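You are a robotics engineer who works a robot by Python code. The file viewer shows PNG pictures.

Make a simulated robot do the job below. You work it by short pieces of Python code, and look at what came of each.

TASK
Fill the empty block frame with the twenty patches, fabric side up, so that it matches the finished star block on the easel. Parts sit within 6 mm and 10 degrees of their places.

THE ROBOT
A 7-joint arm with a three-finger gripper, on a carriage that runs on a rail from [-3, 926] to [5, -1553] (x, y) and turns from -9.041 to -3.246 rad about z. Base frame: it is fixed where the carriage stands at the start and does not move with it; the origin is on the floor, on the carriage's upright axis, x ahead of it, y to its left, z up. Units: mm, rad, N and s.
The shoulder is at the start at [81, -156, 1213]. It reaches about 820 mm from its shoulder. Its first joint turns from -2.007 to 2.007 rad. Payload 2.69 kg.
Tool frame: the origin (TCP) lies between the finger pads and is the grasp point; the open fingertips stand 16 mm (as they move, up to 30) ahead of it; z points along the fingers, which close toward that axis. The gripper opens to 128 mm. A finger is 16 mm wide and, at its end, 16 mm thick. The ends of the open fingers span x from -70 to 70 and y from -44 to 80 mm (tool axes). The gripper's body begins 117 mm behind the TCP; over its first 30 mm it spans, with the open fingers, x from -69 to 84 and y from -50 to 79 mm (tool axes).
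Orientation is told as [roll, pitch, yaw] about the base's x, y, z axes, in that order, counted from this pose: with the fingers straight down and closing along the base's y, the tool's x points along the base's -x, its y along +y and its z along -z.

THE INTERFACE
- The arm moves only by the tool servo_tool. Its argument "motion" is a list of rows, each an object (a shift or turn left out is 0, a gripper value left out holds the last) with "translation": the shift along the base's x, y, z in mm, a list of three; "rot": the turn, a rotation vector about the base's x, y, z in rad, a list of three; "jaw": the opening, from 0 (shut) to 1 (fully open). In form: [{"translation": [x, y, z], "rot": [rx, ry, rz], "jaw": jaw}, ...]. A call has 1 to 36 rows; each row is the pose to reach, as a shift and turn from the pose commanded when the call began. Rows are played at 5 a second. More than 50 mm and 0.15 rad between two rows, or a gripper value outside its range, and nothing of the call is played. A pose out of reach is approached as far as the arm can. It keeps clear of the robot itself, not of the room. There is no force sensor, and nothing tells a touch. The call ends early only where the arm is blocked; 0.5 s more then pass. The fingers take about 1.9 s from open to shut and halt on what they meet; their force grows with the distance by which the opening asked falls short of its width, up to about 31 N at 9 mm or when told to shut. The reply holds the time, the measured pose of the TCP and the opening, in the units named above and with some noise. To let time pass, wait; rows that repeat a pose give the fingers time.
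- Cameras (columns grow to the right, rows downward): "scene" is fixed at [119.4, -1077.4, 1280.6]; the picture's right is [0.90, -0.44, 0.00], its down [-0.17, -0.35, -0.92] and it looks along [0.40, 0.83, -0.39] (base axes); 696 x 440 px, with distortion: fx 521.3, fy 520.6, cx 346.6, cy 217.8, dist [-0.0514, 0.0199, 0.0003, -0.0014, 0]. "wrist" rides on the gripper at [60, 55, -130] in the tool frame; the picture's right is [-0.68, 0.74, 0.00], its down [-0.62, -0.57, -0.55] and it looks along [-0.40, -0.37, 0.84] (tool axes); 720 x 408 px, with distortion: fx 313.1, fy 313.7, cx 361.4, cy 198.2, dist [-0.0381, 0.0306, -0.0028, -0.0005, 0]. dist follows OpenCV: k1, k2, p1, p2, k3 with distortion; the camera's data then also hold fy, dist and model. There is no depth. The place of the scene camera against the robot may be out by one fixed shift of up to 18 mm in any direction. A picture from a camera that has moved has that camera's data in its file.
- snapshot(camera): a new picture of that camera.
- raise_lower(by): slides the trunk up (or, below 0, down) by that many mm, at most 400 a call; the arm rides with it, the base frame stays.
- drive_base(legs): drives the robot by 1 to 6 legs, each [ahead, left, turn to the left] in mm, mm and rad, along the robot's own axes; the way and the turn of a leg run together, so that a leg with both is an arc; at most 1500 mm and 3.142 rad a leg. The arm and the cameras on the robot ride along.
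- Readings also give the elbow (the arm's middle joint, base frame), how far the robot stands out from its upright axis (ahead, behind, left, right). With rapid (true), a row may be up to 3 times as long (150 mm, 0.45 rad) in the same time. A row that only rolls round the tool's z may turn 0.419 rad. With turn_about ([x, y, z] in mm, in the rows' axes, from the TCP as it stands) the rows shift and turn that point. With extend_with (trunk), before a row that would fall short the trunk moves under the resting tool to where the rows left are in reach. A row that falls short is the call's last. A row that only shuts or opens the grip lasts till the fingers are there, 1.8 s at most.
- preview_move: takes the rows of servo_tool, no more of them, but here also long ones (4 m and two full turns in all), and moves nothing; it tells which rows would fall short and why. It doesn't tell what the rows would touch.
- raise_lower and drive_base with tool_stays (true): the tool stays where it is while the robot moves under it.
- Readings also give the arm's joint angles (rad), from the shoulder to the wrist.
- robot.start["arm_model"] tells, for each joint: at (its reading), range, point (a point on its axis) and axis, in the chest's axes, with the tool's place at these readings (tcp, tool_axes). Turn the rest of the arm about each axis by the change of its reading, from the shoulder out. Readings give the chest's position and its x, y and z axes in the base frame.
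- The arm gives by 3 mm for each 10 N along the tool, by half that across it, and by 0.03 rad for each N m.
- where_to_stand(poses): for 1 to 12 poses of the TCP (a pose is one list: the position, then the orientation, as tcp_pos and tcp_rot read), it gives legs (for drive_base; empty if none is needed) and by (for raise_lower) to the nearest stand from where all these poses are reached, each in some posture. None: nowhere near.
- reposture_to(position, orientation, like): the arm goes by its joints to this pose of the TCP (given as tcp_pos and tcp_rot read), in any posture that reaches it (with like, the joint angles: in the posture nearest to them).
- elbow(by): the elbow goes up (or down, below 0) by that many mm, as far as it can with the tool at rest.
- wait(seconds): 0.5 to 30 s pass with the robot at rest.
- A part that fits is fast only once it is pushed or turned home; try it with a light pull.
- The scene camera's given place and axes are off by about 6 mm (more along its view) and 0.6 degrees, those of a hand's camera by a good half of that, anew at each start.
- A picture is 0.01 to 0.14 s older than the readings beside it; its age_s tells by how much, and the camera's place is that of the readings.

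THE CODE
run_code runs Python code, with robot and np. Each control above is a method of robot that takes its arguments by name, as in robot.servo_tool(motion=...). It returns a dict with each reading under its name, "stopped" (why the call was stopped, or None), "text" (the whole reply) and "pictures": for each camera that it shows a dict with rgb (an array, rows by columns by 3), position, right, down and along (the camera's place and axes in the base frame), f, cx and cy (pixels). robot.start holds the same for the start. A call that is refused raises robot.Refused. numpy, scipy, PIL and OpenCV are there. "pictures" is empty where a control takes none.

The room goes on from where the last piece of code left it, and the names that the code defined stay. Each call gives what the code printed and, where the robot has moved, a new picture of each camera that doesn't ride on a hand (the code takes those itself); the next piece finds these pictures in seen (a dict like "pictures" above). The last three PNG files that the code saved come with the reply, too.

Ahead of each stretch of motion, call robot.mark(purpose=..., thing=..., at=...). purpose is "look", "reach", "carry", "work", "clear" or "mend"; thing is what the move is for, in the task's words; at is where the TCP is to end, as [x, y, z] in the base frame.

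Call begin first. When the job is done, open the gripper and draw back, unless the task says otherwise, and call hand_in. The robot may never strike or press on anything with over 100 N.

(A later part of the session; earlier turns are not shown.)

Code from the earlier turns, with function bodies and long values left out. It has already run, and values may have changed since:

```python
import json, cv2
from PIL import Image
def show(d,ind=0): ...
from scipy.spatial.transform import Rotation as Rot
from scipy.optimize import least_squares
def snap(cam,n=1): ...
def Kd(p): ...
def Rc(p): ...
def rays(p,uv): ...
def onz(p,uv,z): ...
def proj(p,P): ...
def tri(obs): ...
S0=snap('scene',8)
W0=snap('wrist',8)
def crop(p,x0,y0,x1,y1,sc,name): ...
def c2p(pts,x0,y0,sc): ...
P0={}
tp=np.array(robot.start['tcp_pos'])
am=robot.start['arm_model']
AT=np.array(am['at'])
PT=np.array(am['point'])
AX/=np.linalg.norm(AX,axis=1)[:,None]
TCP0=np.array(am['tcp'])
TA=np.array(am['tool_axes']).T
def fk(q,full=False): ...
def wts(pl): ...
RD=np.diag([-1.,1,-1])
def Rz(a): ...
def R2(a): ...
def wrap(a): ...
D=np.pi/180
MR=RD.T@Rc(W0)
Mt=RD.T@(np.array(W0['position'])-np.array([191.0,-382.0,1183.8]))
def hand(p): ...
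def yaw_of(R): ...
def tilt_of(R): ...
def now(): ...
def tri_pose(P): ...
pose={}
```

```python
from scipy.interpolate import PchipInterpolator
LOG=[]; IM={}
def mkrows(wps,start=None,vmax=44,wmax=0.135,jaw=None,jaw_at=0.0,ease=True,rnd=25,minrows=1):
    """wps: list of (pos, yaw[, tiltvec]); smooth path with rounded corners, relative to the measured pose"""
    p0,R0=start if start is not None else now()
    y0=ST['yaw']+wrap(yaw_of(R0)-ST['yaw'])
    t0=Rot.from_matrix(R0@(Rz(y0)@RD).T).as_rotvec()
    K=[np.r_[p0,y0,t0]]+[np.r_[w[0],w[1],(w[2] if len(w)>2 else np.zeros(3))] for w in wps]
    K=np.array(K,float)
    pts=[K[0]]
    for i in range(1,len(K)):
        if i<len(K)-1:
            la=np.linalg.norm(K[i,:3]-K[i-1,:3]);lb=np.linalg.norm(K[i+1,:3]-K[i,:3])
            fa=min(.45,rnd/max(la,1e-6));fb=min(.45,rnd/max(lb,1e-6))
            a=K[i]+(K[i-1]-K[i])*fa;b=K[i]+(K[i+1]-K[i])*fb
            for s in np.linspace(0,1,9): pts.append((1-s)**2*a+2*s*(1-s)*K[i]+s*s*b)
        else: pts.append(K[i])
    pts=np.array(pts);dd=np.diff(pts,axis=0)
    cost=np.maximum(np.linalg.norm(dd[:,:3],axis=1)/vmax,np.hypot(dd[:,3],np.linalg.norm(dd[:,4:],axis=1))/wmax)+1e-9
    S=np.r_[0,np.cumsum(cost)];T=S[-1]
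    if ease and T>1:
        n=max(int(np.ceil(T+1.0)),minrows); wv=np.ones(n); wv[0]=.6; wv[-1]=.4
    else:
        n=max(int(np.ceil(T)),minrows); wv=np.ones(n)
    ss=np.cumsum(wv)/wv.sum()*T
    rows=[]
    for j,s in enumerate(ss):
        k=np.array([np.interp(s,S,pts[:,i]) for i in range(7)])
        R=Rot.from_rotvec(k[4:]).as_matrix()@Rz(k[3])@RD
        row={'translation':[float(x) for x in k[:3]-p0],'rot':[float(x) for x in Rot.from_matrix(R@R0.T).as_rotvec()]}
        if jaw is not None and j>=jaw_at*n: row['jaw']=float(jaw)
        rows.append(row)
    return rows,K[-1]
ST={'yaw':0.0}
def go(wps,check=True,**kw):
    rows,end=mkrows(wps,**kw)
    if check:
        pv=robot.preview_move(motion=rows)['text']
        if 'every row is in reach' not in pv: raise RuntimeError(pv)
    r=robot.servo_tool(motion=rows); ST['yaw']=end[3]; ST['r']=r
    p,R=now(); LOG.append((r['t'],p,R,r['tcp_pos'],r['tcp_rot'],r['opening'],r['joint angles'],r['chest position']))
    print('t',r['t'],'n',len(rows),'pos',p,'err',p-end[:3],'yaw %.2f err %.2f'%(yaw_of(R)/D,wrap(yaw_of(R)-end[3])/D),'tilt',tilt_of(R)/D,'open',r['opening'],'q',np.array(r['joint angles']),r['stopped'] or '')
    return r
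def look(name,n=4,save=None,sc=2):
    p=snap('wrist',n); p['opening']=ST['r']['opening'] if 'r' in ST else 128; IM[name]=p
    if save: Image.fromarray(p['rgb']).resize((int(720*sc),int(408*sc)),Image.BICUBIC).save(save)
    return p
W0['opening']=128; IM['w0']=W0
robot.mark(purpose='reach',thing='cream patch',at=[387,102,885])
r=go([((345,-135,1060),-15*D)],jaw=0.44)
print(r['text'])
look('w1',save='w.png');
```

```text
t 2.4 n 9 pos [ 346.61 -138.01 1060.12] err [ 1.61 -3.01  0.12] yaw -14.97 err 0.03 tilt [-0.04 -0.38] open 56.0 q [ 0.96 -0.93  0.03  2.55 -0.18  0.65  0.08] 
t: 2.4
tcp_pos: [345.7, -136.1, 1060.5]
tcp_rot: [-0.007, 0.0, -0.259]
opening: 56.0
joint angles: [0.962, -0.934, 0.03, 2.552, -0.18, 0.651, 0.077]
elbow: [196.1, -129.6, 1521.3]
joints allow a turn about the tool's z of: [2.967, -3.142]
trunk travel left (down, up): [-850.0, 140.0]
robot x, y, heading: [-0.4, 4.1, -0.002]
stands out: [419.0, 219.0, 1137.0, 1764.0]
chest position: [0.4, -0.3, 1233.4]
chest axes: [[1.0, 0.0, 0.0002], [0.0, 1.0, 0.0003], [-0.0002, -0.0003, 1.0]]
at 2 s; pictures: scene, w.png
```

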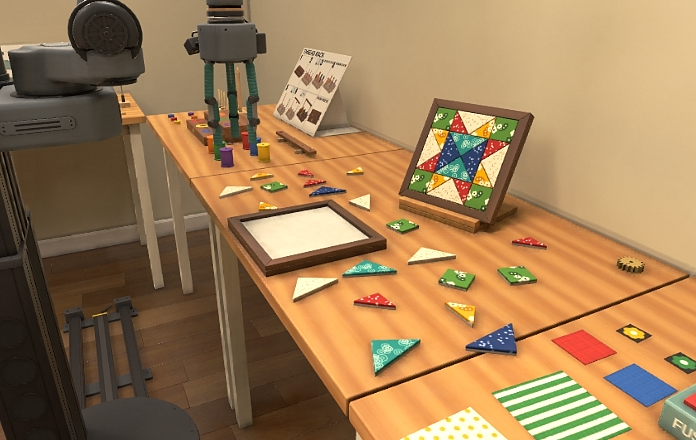

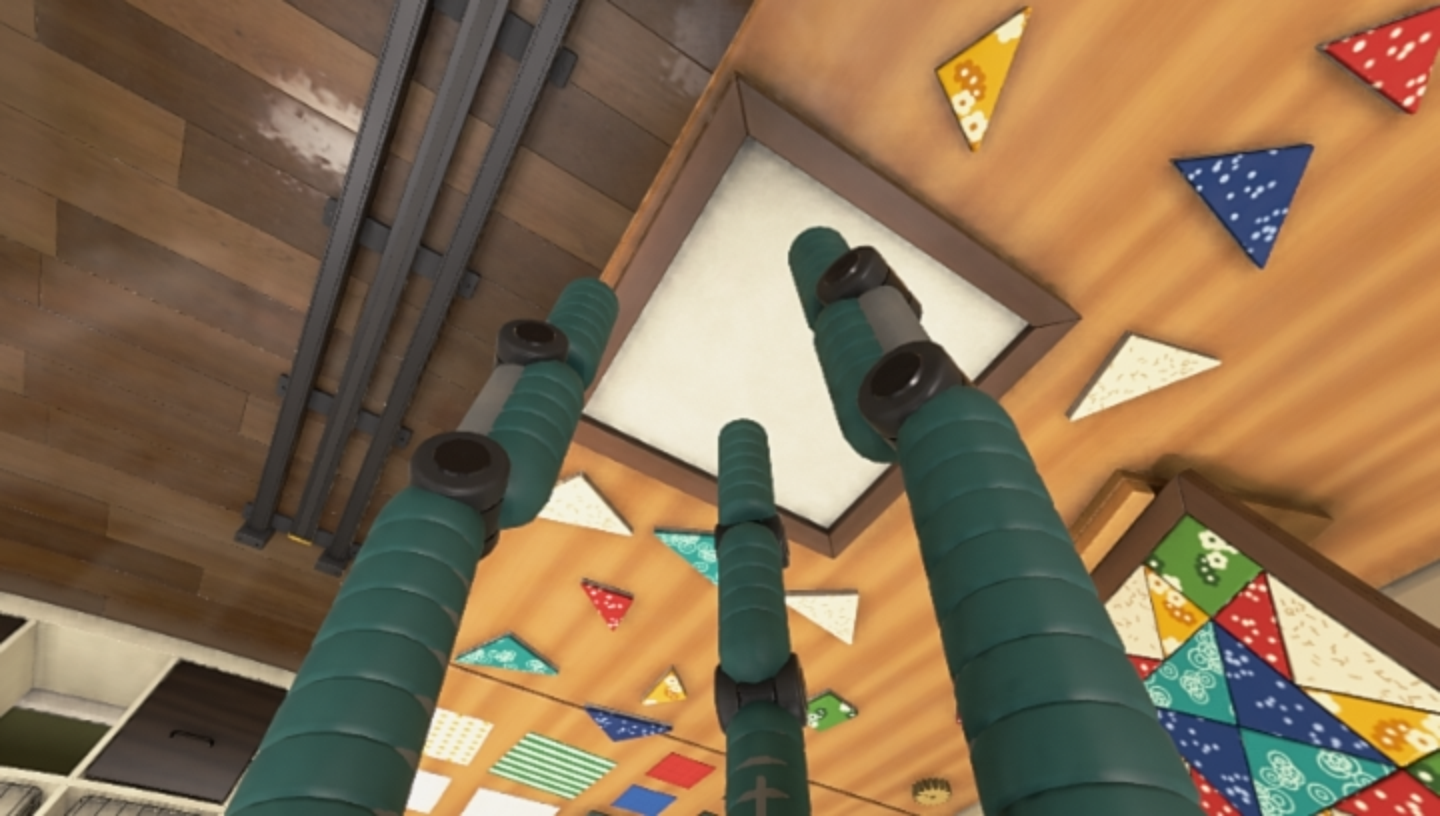

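```python
for i in range(4):
    p=robot.snapshot(camera='wrist')['pictures']['wrist']; h=hand(p); print(p['position'],h[0],yaw_of(h[1])/D,tilt_of(h[1])/D,p['age_s'])
r=robot.wait(seconds=0.5); print(r['t'],r['tcp_pos'],r['tcp_rot'],r['joint angles'],r['chest position'])
for i in range(2):
    p=robot.snapshot(camera='wrist')['pictures']['wrist']; h=hand(p); print(p['position'],h[0],yaw_of(h[1])/D,tilt_of(h[1])/D,p['age_s'])
print(hand(IM['w1']))
q=np.array(r['joint angles']); print(fk(q)[0]+r['chest position'])
```

```text
[ 303.3  -68.  1189.4] [ 346.61 -138.01 1060.12] -14.97306196247647 [-0.04 -0.38] 0.071
[ 303.3  -68.  1189.4] [ 346.61 -138.01 1060.12] -14.97306196247647 [-0.04 -0.38] 0.071
[ 303.3  -68.  1189.4] [ 346.61 -138.01 1060.12] -14.97306196247647 [-0.04 -0.38] 0.071
[ 303.3  -68.  1189.4] [ 346.61 -138.01 1060.12] -14.97306196247647 [-0.04 -0.38] 0.071
2.9 [345.6, -136.2, 1060.7] [0.0, -0.002, -0.258] [0.969, -0.935, 0.028, 2.552, -0.171, 0.649, 0.063] [0.6, 0.0, 1233.4]
[ 303.1  -68.7 1190.4] [ 346.86 -138.16 1060.98] -14.79937622713567 [ 0.06 -0.19] 0.083
[ 303.1  -68.7 1190.4] [ 346.86 -138.16 1060.98] -14.79937622713567 [ 0.06 -0.19] 0.083
(array([ 346.61, -138.01, 1060.12]), array([[-0.97,  0.26, -0.  ],
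       [ 0.26,  0.97, -0.01],
       [-0.  , -0.01, -1.  ]]))
[ 346.92 -136.73 1060.89]
at 3 s; pictures: scene
```

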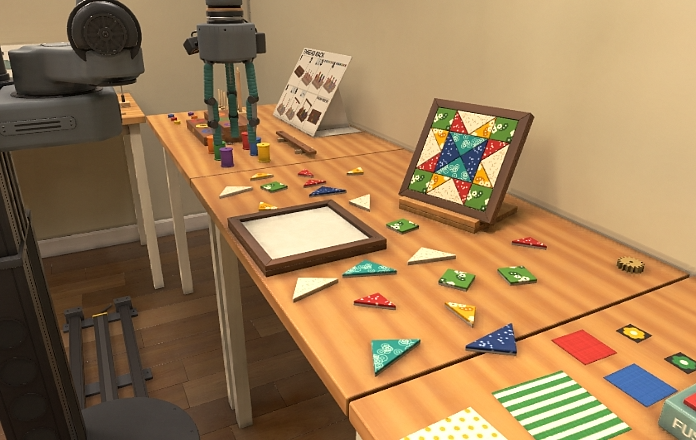

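```python
a=IM['w1']; b=look('w1b')
ga=cv2.cvtColor(a['rgb'],cv2.COLOR_RGB2GRAY); gb=cv2.cvtColor(b['rgb'],cv2.COLOR_RGB2GRAY)
pts=np.array([[485,40],[620,100],[570,185],[370,50],[305,300],[255,325],[415,270],[640,350],[140,200],[270,170],[430,140]],np.float32).reshape(-1,1,2)
n,st,er=cv2.calcOpticalFlowPyrLK(ga,gb,pts,None,winSize=(31,31))
print((n-pts).reshape(-1,2))
for p in (W0,a,b):
    print(p['position'],p['right'],p['down'],p['along'])
print(ST['r'].keys())
```

```text
[[-1.65  0.99]
 [-2.82  0.52]
 [-1.93  0.17]
 [-1.19  0.98]
 [-0.89  1.16]
 [-1.04  1.51]
 [-0.84  0.6 ]
 [-1.71 -0.93]
 [-2.45  1.67]
 [-0.08 -0.01]
 [-0.01  0.04]]
[ 131.2 -326.4 1313.5] [0.68 0.74 0.  ] [ 0.62 -0.57  0.55] [ 0.4  -0.37 -0.84]
[ 303.3  -68.  1189.4] [ 0.84  0.54 -0.  ] [ 0.45 -0.7   0.55] [ 0.29 -0.47 -0.83]
[ 303.1  -68.7 1190.4] [ 0.84  0.54 -0.  ] [ 0.45 -0.7   0.55] [ 0.3  -0.46 -0.83]
dict_keys(['stopped', 'text', 't', 'tcp_pos', 'tcp_rot', 'opening', 'joint angles', 'elbow', "joints allow a turn about the tool's z of", 'trunk travel left (down, up)', 'robot x, y, heading', 'stands out', 'chest position', 'chest axes', 'pictures'])
at 3 s; pictures: none, as the robot has not moved
```

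```python
def settle(s=0.5):
    r=robot.wait(seconds=s); ST['r']=r; p,R=now(); LOG.append((r['t'],p,R,r['tcp_pos'],r['tcp_rot'],r['opening'],r['joint angles'],r['chest position']))
    print('  rest pos',p,'read',r['tcp_pos'],'yaw %.2f'%(yaw_of(R)/D),'tilt',tilt_of(R)/D,'open',r['opening']); return p,R
r=go([((385,98,955),-41*D)]); print(r['tcp_pos'],r['tcp_rot'])
settle()
look('w2',save='w.png');
```

```text
t 4.7 n 7 pos [383.02  98.93 953.63] err [-1.98  0.93 -1.37] yaw -41.23 err -0.23 tilt [-0.05  0.11] open 56.0 q [ 0.85 -1.63  0.65  2.16 -0.09  0.38  1.4 ] 
[384.0, 100.8, 953.6] [0.001, 0.003, -0.718]
  rest pos [383.85  99.34 953.45] read [383.5, 100.8, 954.0] yaw -41.26 tilt [0.03 0.25] open 56.0
at 5 s; pictures: scene, w.png
```

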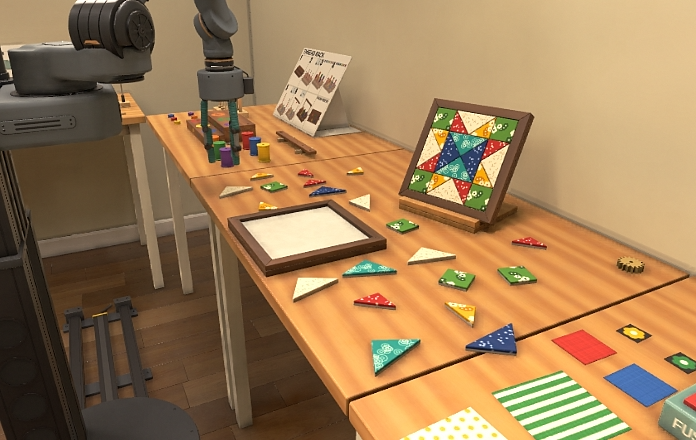

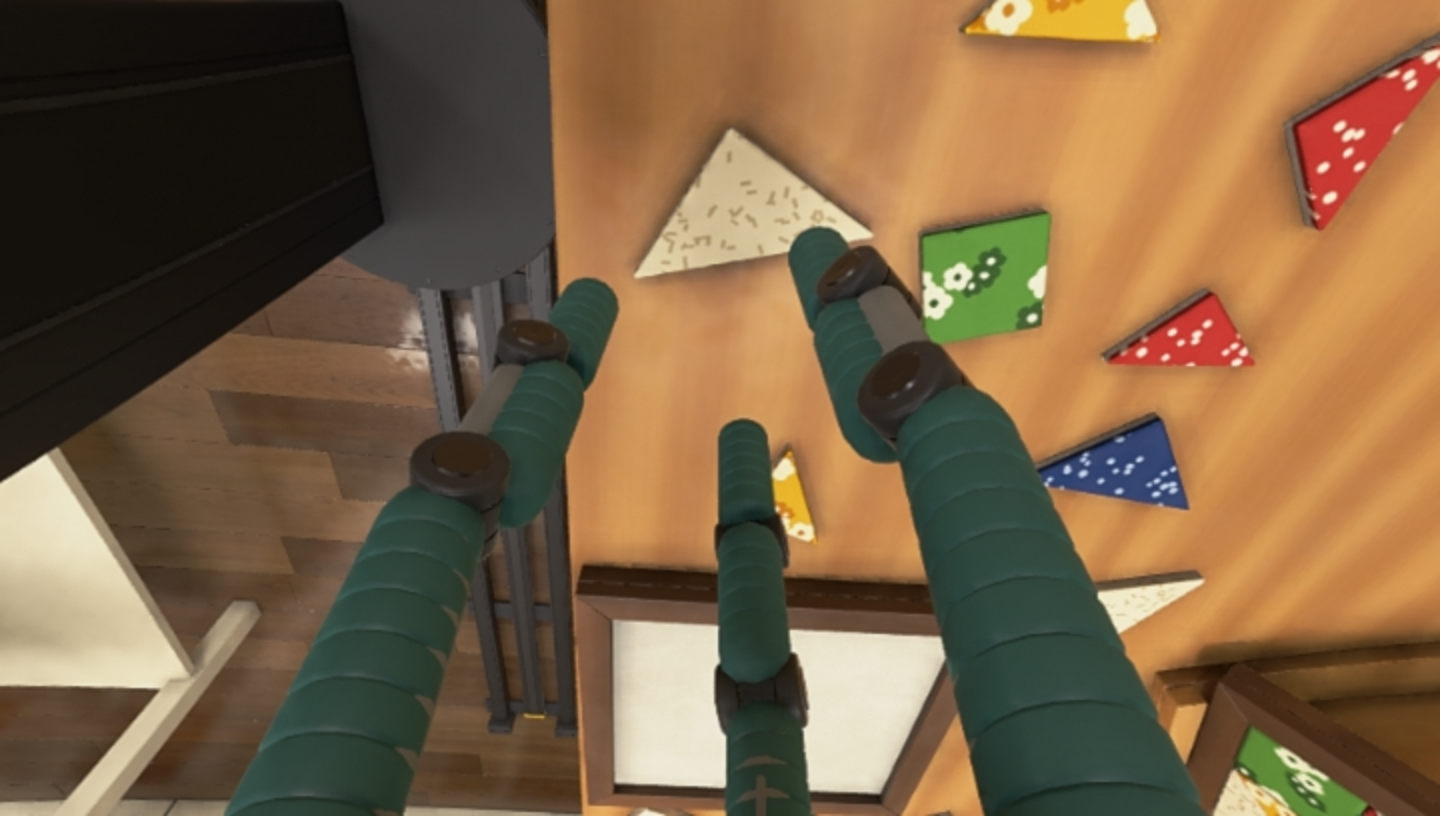

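```python
crop(IM['w2'],280,40,540,190,6,'a.png'); crop(IM['w2'],500,10,720,270,4,'b.png'); crop(IM['w2'],270,190,520,408,5,'c.png')
print(cv2.__version__); import os; print(os.cpu_count())
import time
```

```text
4.12.0
2
at 5 s; pictures: a.png, b.png, c.png
```

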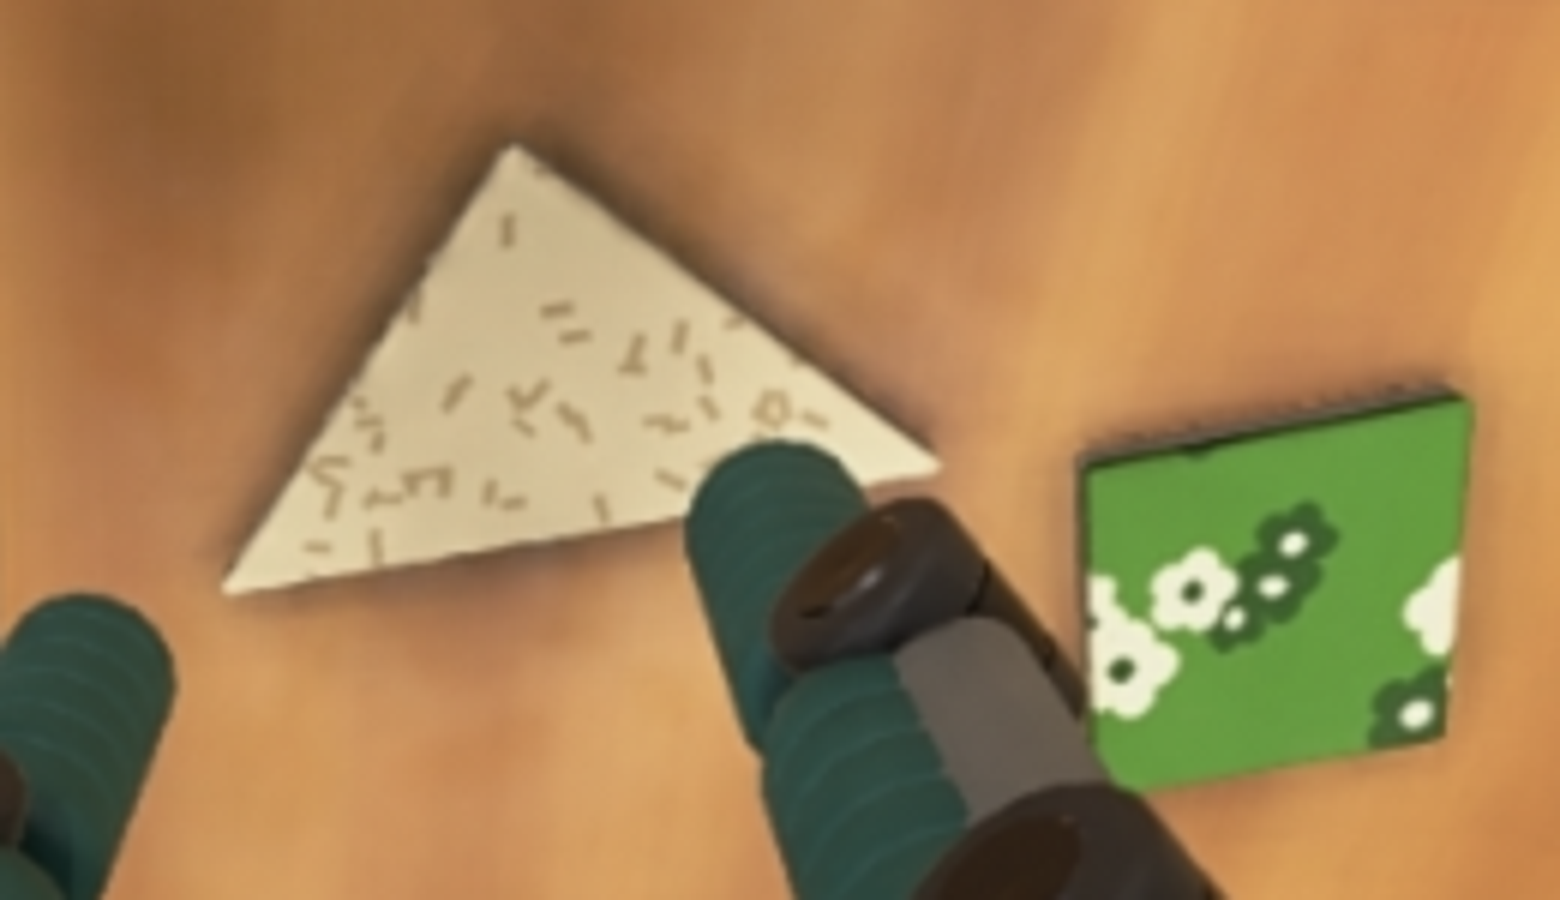

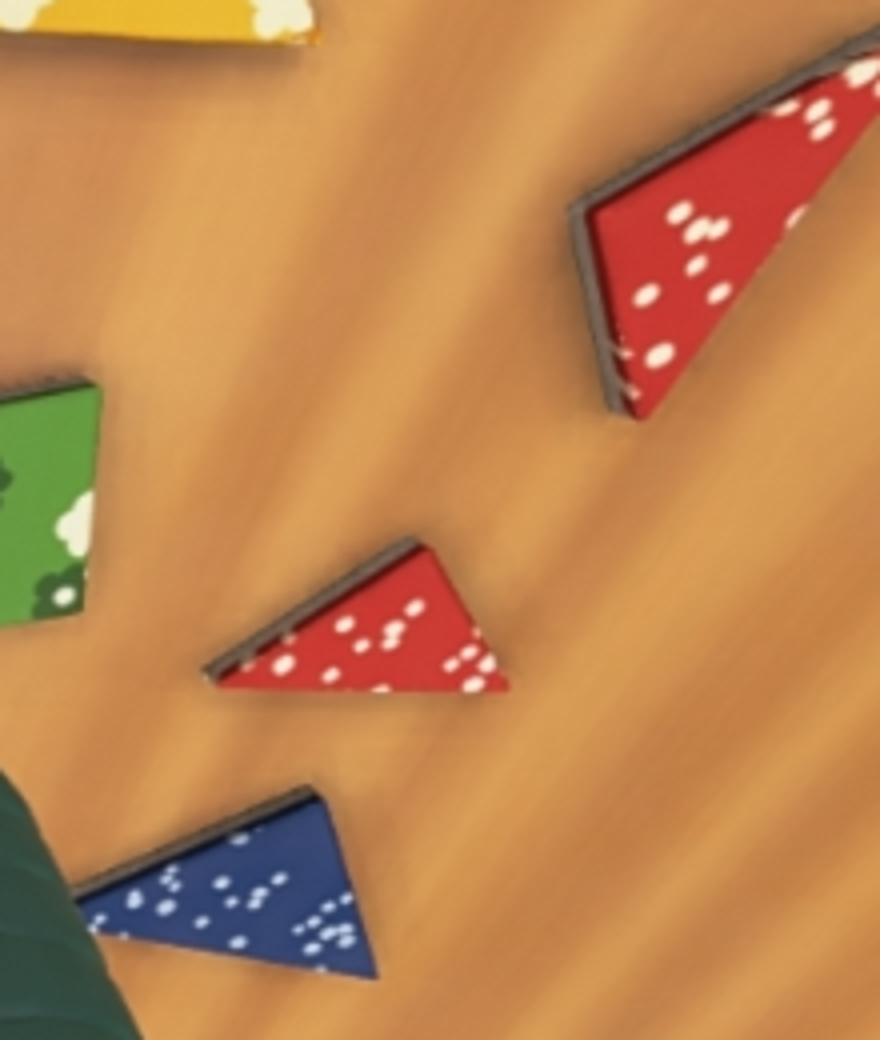

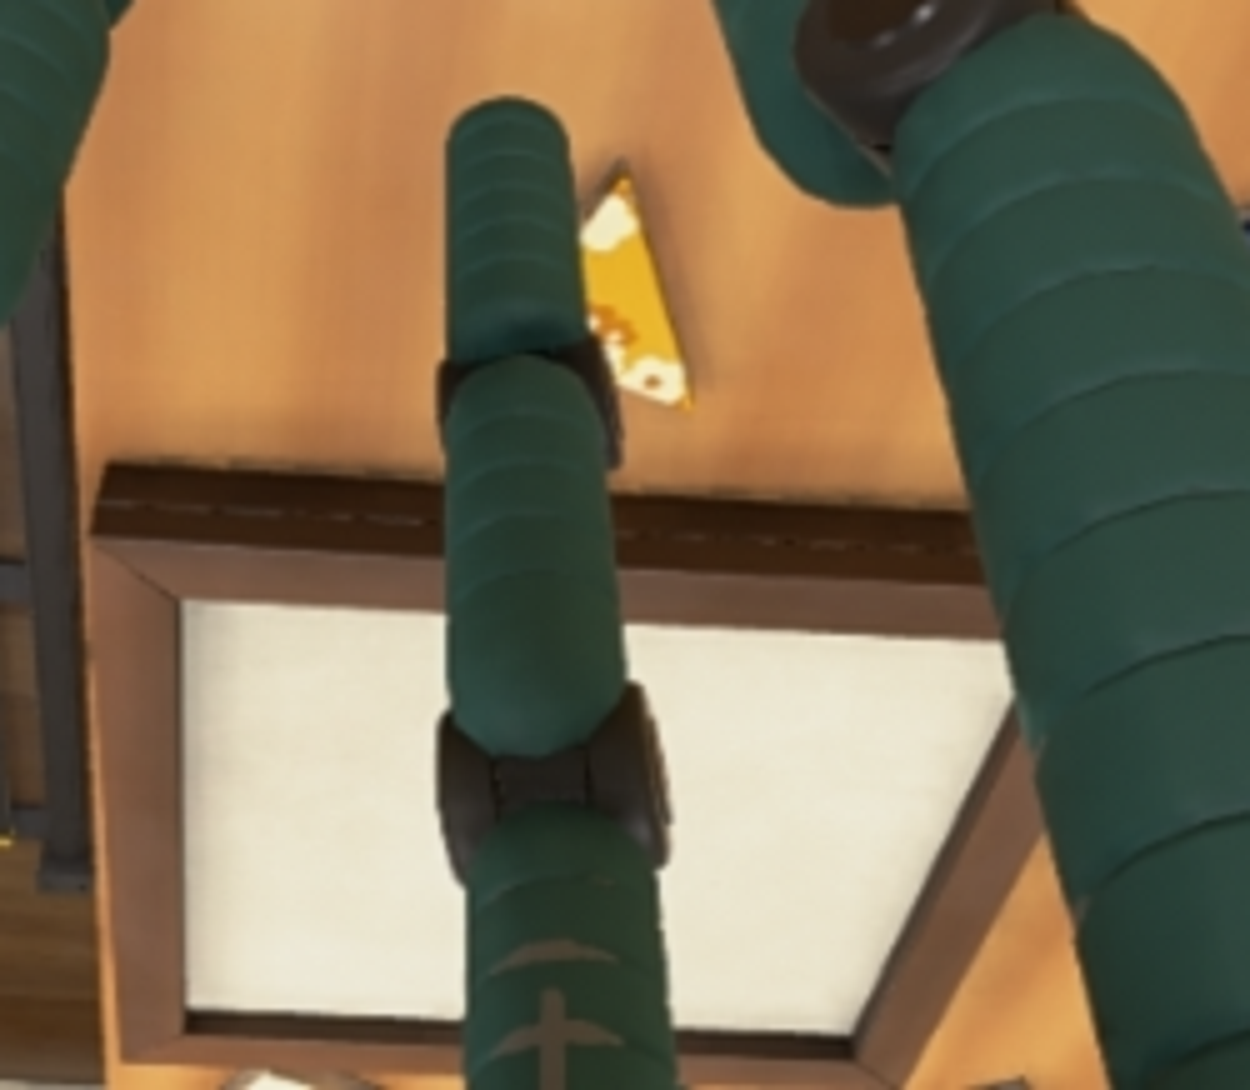

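```python
from scipy.ndimage import map_coordinates, gaussian_filter1d, spline_filter
WK={k:W0[k] for k in ('f','fy','cx','cy','dist')}
def dproj(p,c):
    d=np.array(p['dist'],float); x=c[...,0]/c[...,2]; y=c[...,1]/c[...,2]; r2=x*x+y*y
    k=1+d[0]*r2+d[1]*r2*r2
    return np.stack([p['f']*(x*k+2*d[2]*x*y+d[3]*(r2+2*x*x))+p['cx'],p['fy']*(y*k+d[2]*(r2+2*y*y)+2*d[3]*x*y)+p['cy']],-1)
def undist(p,uv):
    K,d=Kd(p); n=cv2.undistortPointsIter(np.array(uv,float).reshape(-1,1,2),K,d,None,None,(3,50,1e-9)).reshape(-1,2)
    return np.c_[n,np.ones(len(n))]
def coef(p):
    if '_c' not in p: p['_c']=[spline_filter(p['rgb'][...,c].astype(np.float32),3,output=np.float32) for c in range(3)]
    return p['_c']
def samp(p,uv):
    return np.stack([map_coordinates(c,[uv[...,1],uv[...,0]],order=3,prefilter=False,mode='nearest') for c in coef(p)],-1)
def find_edges(p,uv,nr,w,sig=None):
    s=np.arange(-w-1,w+1.01,.2); tg=np.c_[-nr[:,1],nr[:,0]]
    pr=sum(samp(p,uv[:,None]+nr[:,None]*s[None,:,None]+tg[:,None]*o) for o in (-.8,0,.8))/3
    g=np.linalg.norm(gaussian_filter1d(pr,1.5,axis=1,order=1),axis=2)/.2
    sig=sig or w*.8
    loc=np.zeros_like(g,bool); loc[:,1:-1]=(g[:,1:-1]>=g[:,:-2])&(g[:,1:-1]>g[:,2:]); loc[:,np.abs(s)>w]=False
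    sc=np.where(loc,g*np.exp(-s**2/2/sig**2),-1); j=np.clip(sc.argmax(1),1,len(s)-2); i=np.arange(len(uv))
    a,b,c=g[i,j-1],g[i,j],g[i,j+1]; off=s[j]+.2*np.clip(.5*(a-c)/np.minimum(a-2*b+c,-1e-6),-1,1)
    return off,np.where(sc.max(1)>0,b,0)
FA=np.array([90,-30,210])*D   # finger directions in tool axes
def fcam(x): # camera pose in the tool frame
    return Mt+x[:3], Rot.from_rotvec(x[3:6]).as_matrix()@MR
def finger_sil(x,Rr,zt,rad=8.0,L=22):
    t,R=fcam(x); P=[];N=[]
    for a in FA:
        c=Rr*np.array([np.cos(a),np.sin(a)]); v=c-t[:2]; dist=np.linalg.norm(v); b=np.arctan2(v[1],v[0]); h=np.arcsin(rad/dist)+np.pi/2
        for sg in (-1,1):
            e=np.array([np.cos(b+sg*h),np.sin(b+sg*h)])
            for z in np.linspace(zt-L,zt-3,10): P.append([*(c+rad*e),z]); N.append([*e,0])
        for an in np.linspace(b+h+.15,b+2*np.pi-h-.15,16):
            e=np.array([np.cos(an),np.sin(an)]); P.append([*(c+rad*e),zt]); N.append([*e,0])
    P=np.array(P);N=np.array(N)
    uv=dproj(WK,(P-t)@R); n=dproj(WK,(P+.01*N-t)@R)-uv
    return uv,P,N
def overlay(p,pts,box,sc,name,cols=None):
    x0,y0,x1,y1=box; im=np.array(Image.fromarray(p['rgb'][y0:y1,x0:x1]).resize((int((x1-x0)*sc),int((y1-y0)*sc)),Image.BICUBIC))
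    for k,q in enumerate(pts):
        col=(cols or [(255,0,255),(0,255,255),(255,255,0),(255,0,0)])[k%4]
        for u in (np.array(q).reshape(-1,2)-[x0,y0]+.5)*sc-.5:
            if abs(u).max()<1e4: cv2.circle(im,(int(u[0]*16),int(u[1]*16)),20,col,-1,cv2.LINE_AA,4)
    Image.fromarray(im).save(name)
overlay(IM['w2'],[finger_sil(np.zeros(6),36,29.5)[0]],(250,90,470,280),6,'a.png')
overlay(W0,[finger_sil(np.zeros(6),72,16)[0]],(160,50,560,340),4,'b.png')
```

```text
at 5 s; pictures: a.png, b.png
```

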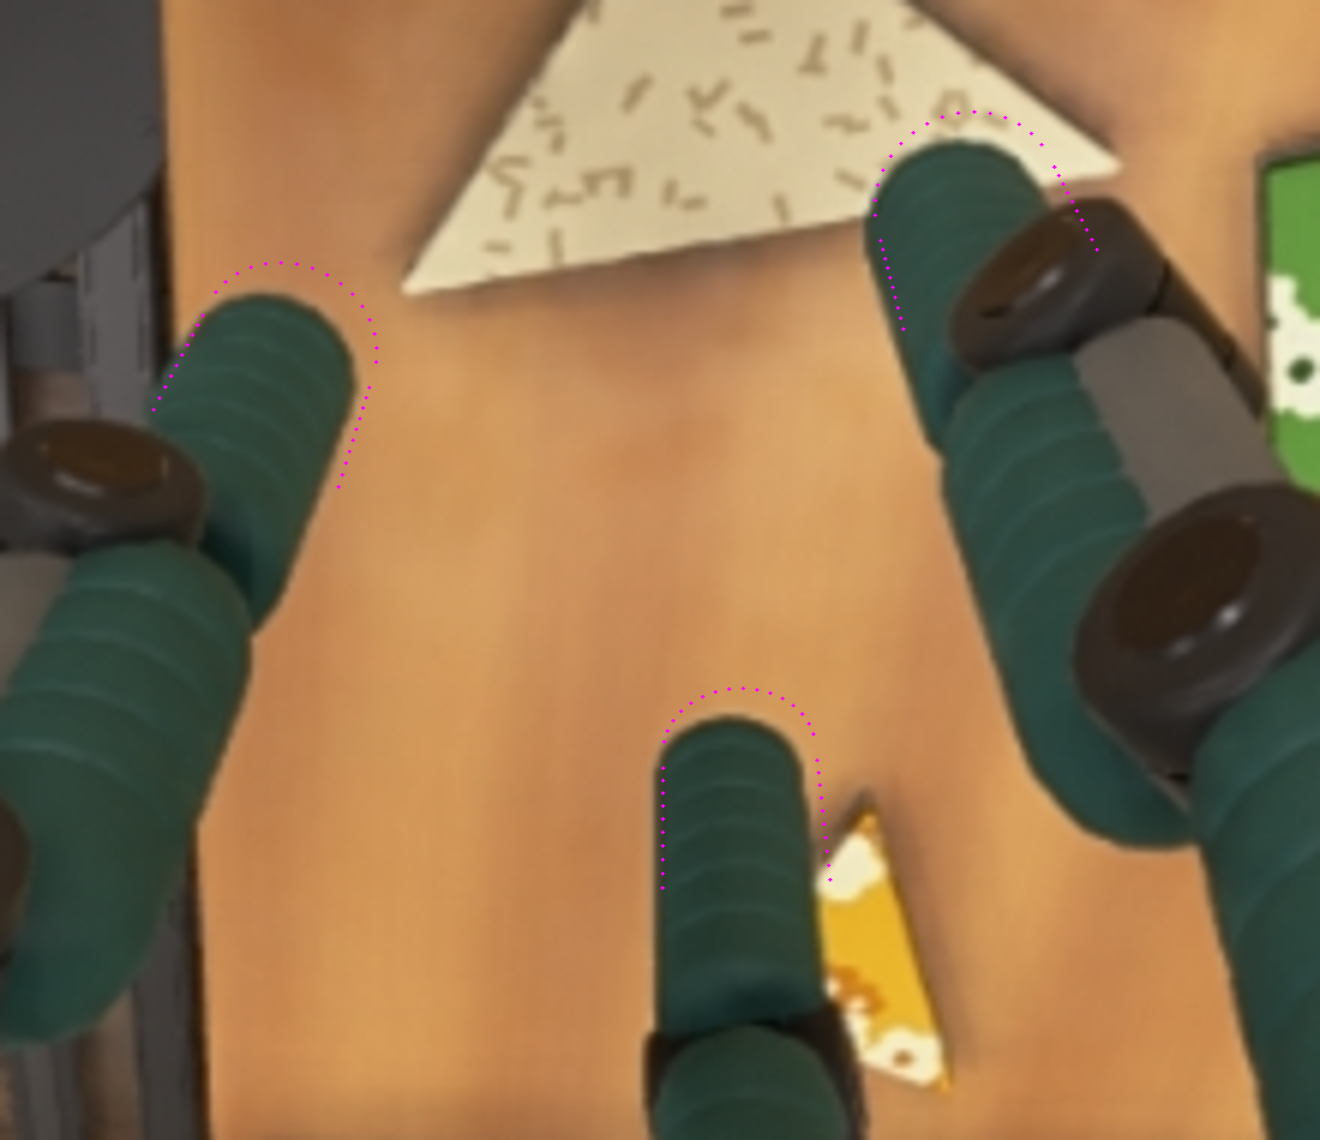

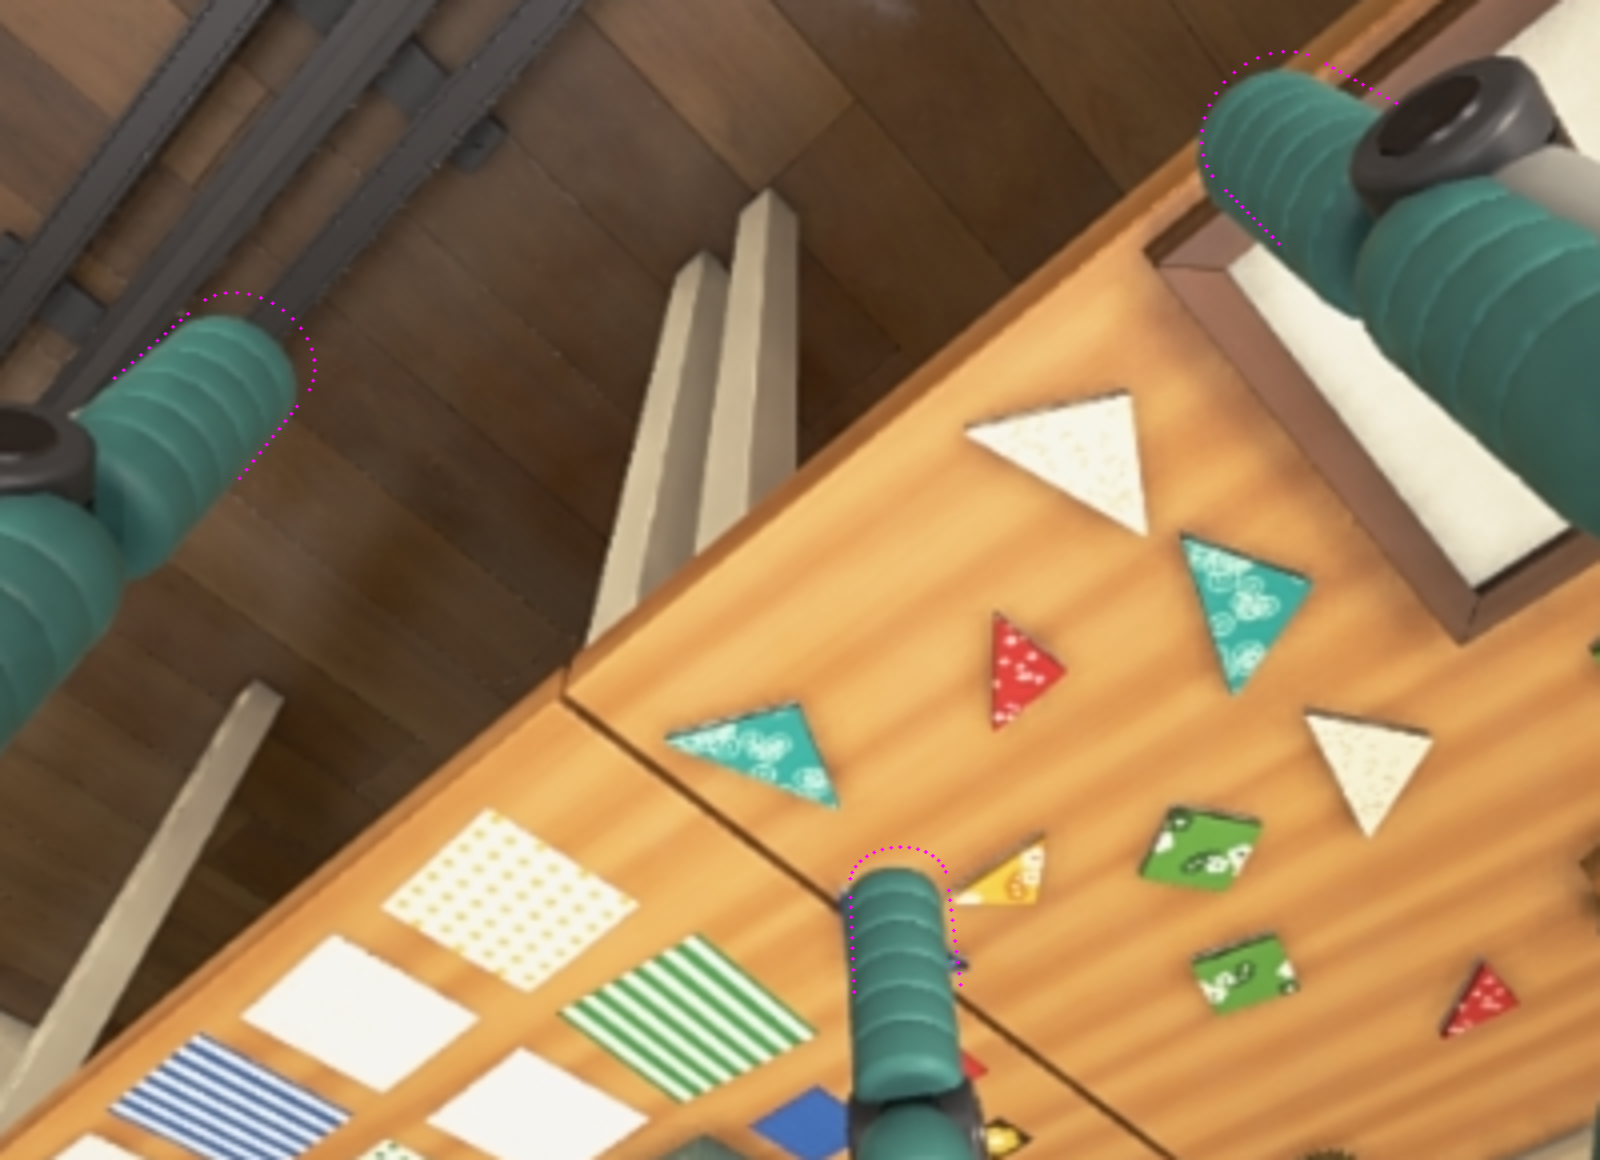

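```python
def sil_normals(x,Rr,zt,rad):
    uv,P,N=finger_sil(x,Rr,zt,rad); t,R=fcam(x)
    T=np.where((P[:,2]<zt-1)[:,None],[0,0,1.],np.c_[-N[:,1],N[:,0],0*N[:,0]])
    tg=dproj(WK,(P+.01*T-t)@R)-uv; tg/=np.linalg.norm(tg,axis=1)[:,None]
    n=np.c_[-tg[:,1],tg[:,0]]; o=dproj(WK,(P+.01*N-t)@R)-uv
    n*=np.sign((n*o).sum(1))[:,None]; return uv,n
def green_edge(p,uv,n,w):
    s=np.arange(-w,w+.01,.2); pr=samp(p,uv[:,None]+n[:,None]*s[None,:,None]); g=(pr[...,1]-pr[...,0])/(pr.sum(-1)+30)
    out=[]
    for gi,pi in zip(g,pr):
        if gi[0]<0.08 or gi[-1]>0.02: out.append(np.nan); continue
        out.append(s[np.argmax(gi<0.05)])
    return np.array(out)
sets=[(W0,72,0),(IM['w1b'],36,1),(IM['w2'],36,1)]
z=np.r_[np.zeros(6),16,29.5,8]
for it,w in enumerate((9,4,2,1.5)):
    M=[]
    for p,Rr,k in sets:
        uv,n=sil_normals(z[:6],Rr,z[6+k],z[8]); o=green_edge(p,uv,n,max(w,4)); ok=~np.isnan(o); o=np.nan_to_num(o)
        o2,g=find_edges(p,uv+n*o[:,None],n,1.5); ok&=g>8
        M.append((uv+n*(o+o2)[:,None],n,ok))
    def res(z):
        r=[((finger_sil(z[:6],Rr,z[6+k],z[8])[0]-m)*n).sum(1)[ok] for (p,Rr,k),(m,n,ok) in zip(sets,M)]
        return np.r_[np.concatenate(r),(z[6]-16)*10,z[:3]/30]
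    o=least_squares(res,z,loss='soft_l1',f_scale=.3); z=o.x
    print(z[:3],z[3:6]/D,z[6:],len(o.fun),np.median(abs(o.fun)))
print(np.sqrt(np.diag(np.linalg.inv(o.jac.T@o.jac)))*.3)
FZ=z.copy()
overlay(IM['w2'],[finger_sil(z[:6],36,z[7],z[8])[0]],(250,90,470,280),6,'a.png')
```

```text
[-0.04  1.77  3.79] [ 0.01 -0.07  0.17] [16.   28.91  7.8 ] 230 0.26266765761272437
[0.26 1.15 3.44] [-0.21 -0.17  0.1 ] [16.   29.1   7.85] 225 0.21698747396910992
[0.28 1.03 3.36] [-0.26 -0.17  0.1 ] [16.   29.12  7.84] 231 0.20342265329366535
[0.3  1.03 3.36] [-0.26 -0.18  0.1 ] [16.   29.13  7.84] 233 0.19836475114819516
[0.28 0.46 0.19 0.   0.   0.   0.03 0.11 0.02]
at 5 s; pictures: a.png
```

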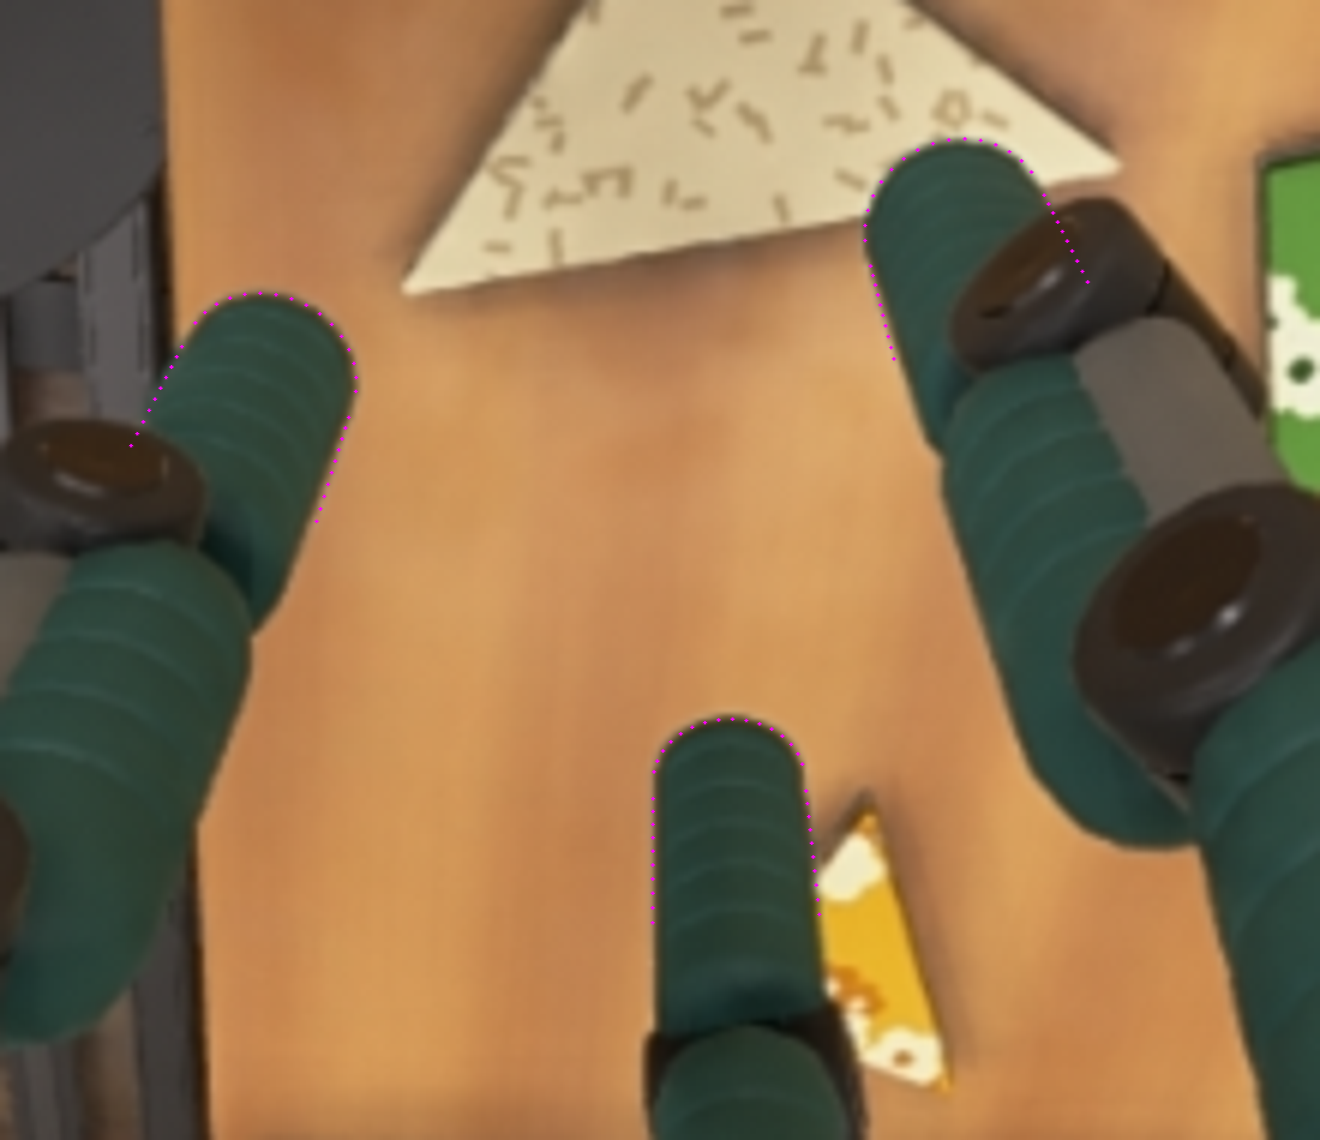

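```python
LNK=60.0
def ztip(op,zmax=None):
    R=op/2+8; return FT['z0']+np.sqrt(FT['L']**2-(R-FT['r0'])**2)
FT={'L':64.,'r0':32.}; FT['z0']=29.25-FT['L']
print([ (o,round(ztip(o),2)) for o in (0,28,40,56,128)])
_mc={}
def fmask(op):
    key=round(op/2)
    if key in _mc: return _mc[key]
    t,R=fcam(FZ); Rr=op/2+8; zt=ztip(op); m=np.zeros((408,720),np.uint8)
    def disc(c,rad,flat):
        if flat:
            an=np.linspace(0,2*np.pi,24); P=c+rad*np.c_[np.cos(an),np.sin(an),0*an]
        else:
            v=np.random.RandomState(0).randn(150,3); P=c+rad*v/np.linalg.norm(v,axis=1)[:,None]
        C=(P-t)@R; C=C[(C[:,2]>5)&(np.hypot(C[:,0],C[:,1])<1.7*C[:,2])]
        if len(C)>2: cv2.fillConvexPoly(m,cv2.convexHull(dproj(WK,C).round().astype(np.int32)),1)
    for a in FA:
        e=np.array([np.cos(a),np.sin(a),0]); tg=np.array([-e[1],e[0],0]); Z=np.array([0,0,1.])
        for z in np.arange(0,36,2): disc(e*Rr+Z*(zt-z),8.2,True)
        for z in np.arange(40,76,2): disc(e*(Rr+1)+Z*(zt-z),9.5,False); disc(e*(Rr+8)+Z*(zt-z),7.5,False)
        for zz,rr in ((35,6),(78,6)):
            for s in (-5,0,5): disc(e*(Rr+rr)+Z*(zt-zz)+tg*s,10,False)
        A=e*(Rr+5)+Z*(zt-78); B=e*(FT['r0']+5)+Z*(FT['z0']-78)
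        for s in np.linspace(0,1,30): disc(A+(B-A)*s,11.5,False)
    m=cv2.dilate(m,np.ones((5,5),np.uint8)); _mc[key]=m; return m
for nm,p in (('a.png',IM['w2']),('b.png',W0)):
    im=p['rgb'].copy(); m=fmask(p['opening']); e=cv2.morphologyEx(m,cv2.MORPH_GRADIENT,np.ones((2,2),np.uint8))>0; im[e]=(255,0,255); Image.fromarray(im).resize((1440,816)).save(nm)
```

```text
[(0, np.float64(24.58)), (28, np.float64(28.46)), (40, np.float64(29.12)), (56, np.float64(29.12)), (128, np.float64(15.21))]
at 5 s; pictures: a.png, b.png
```

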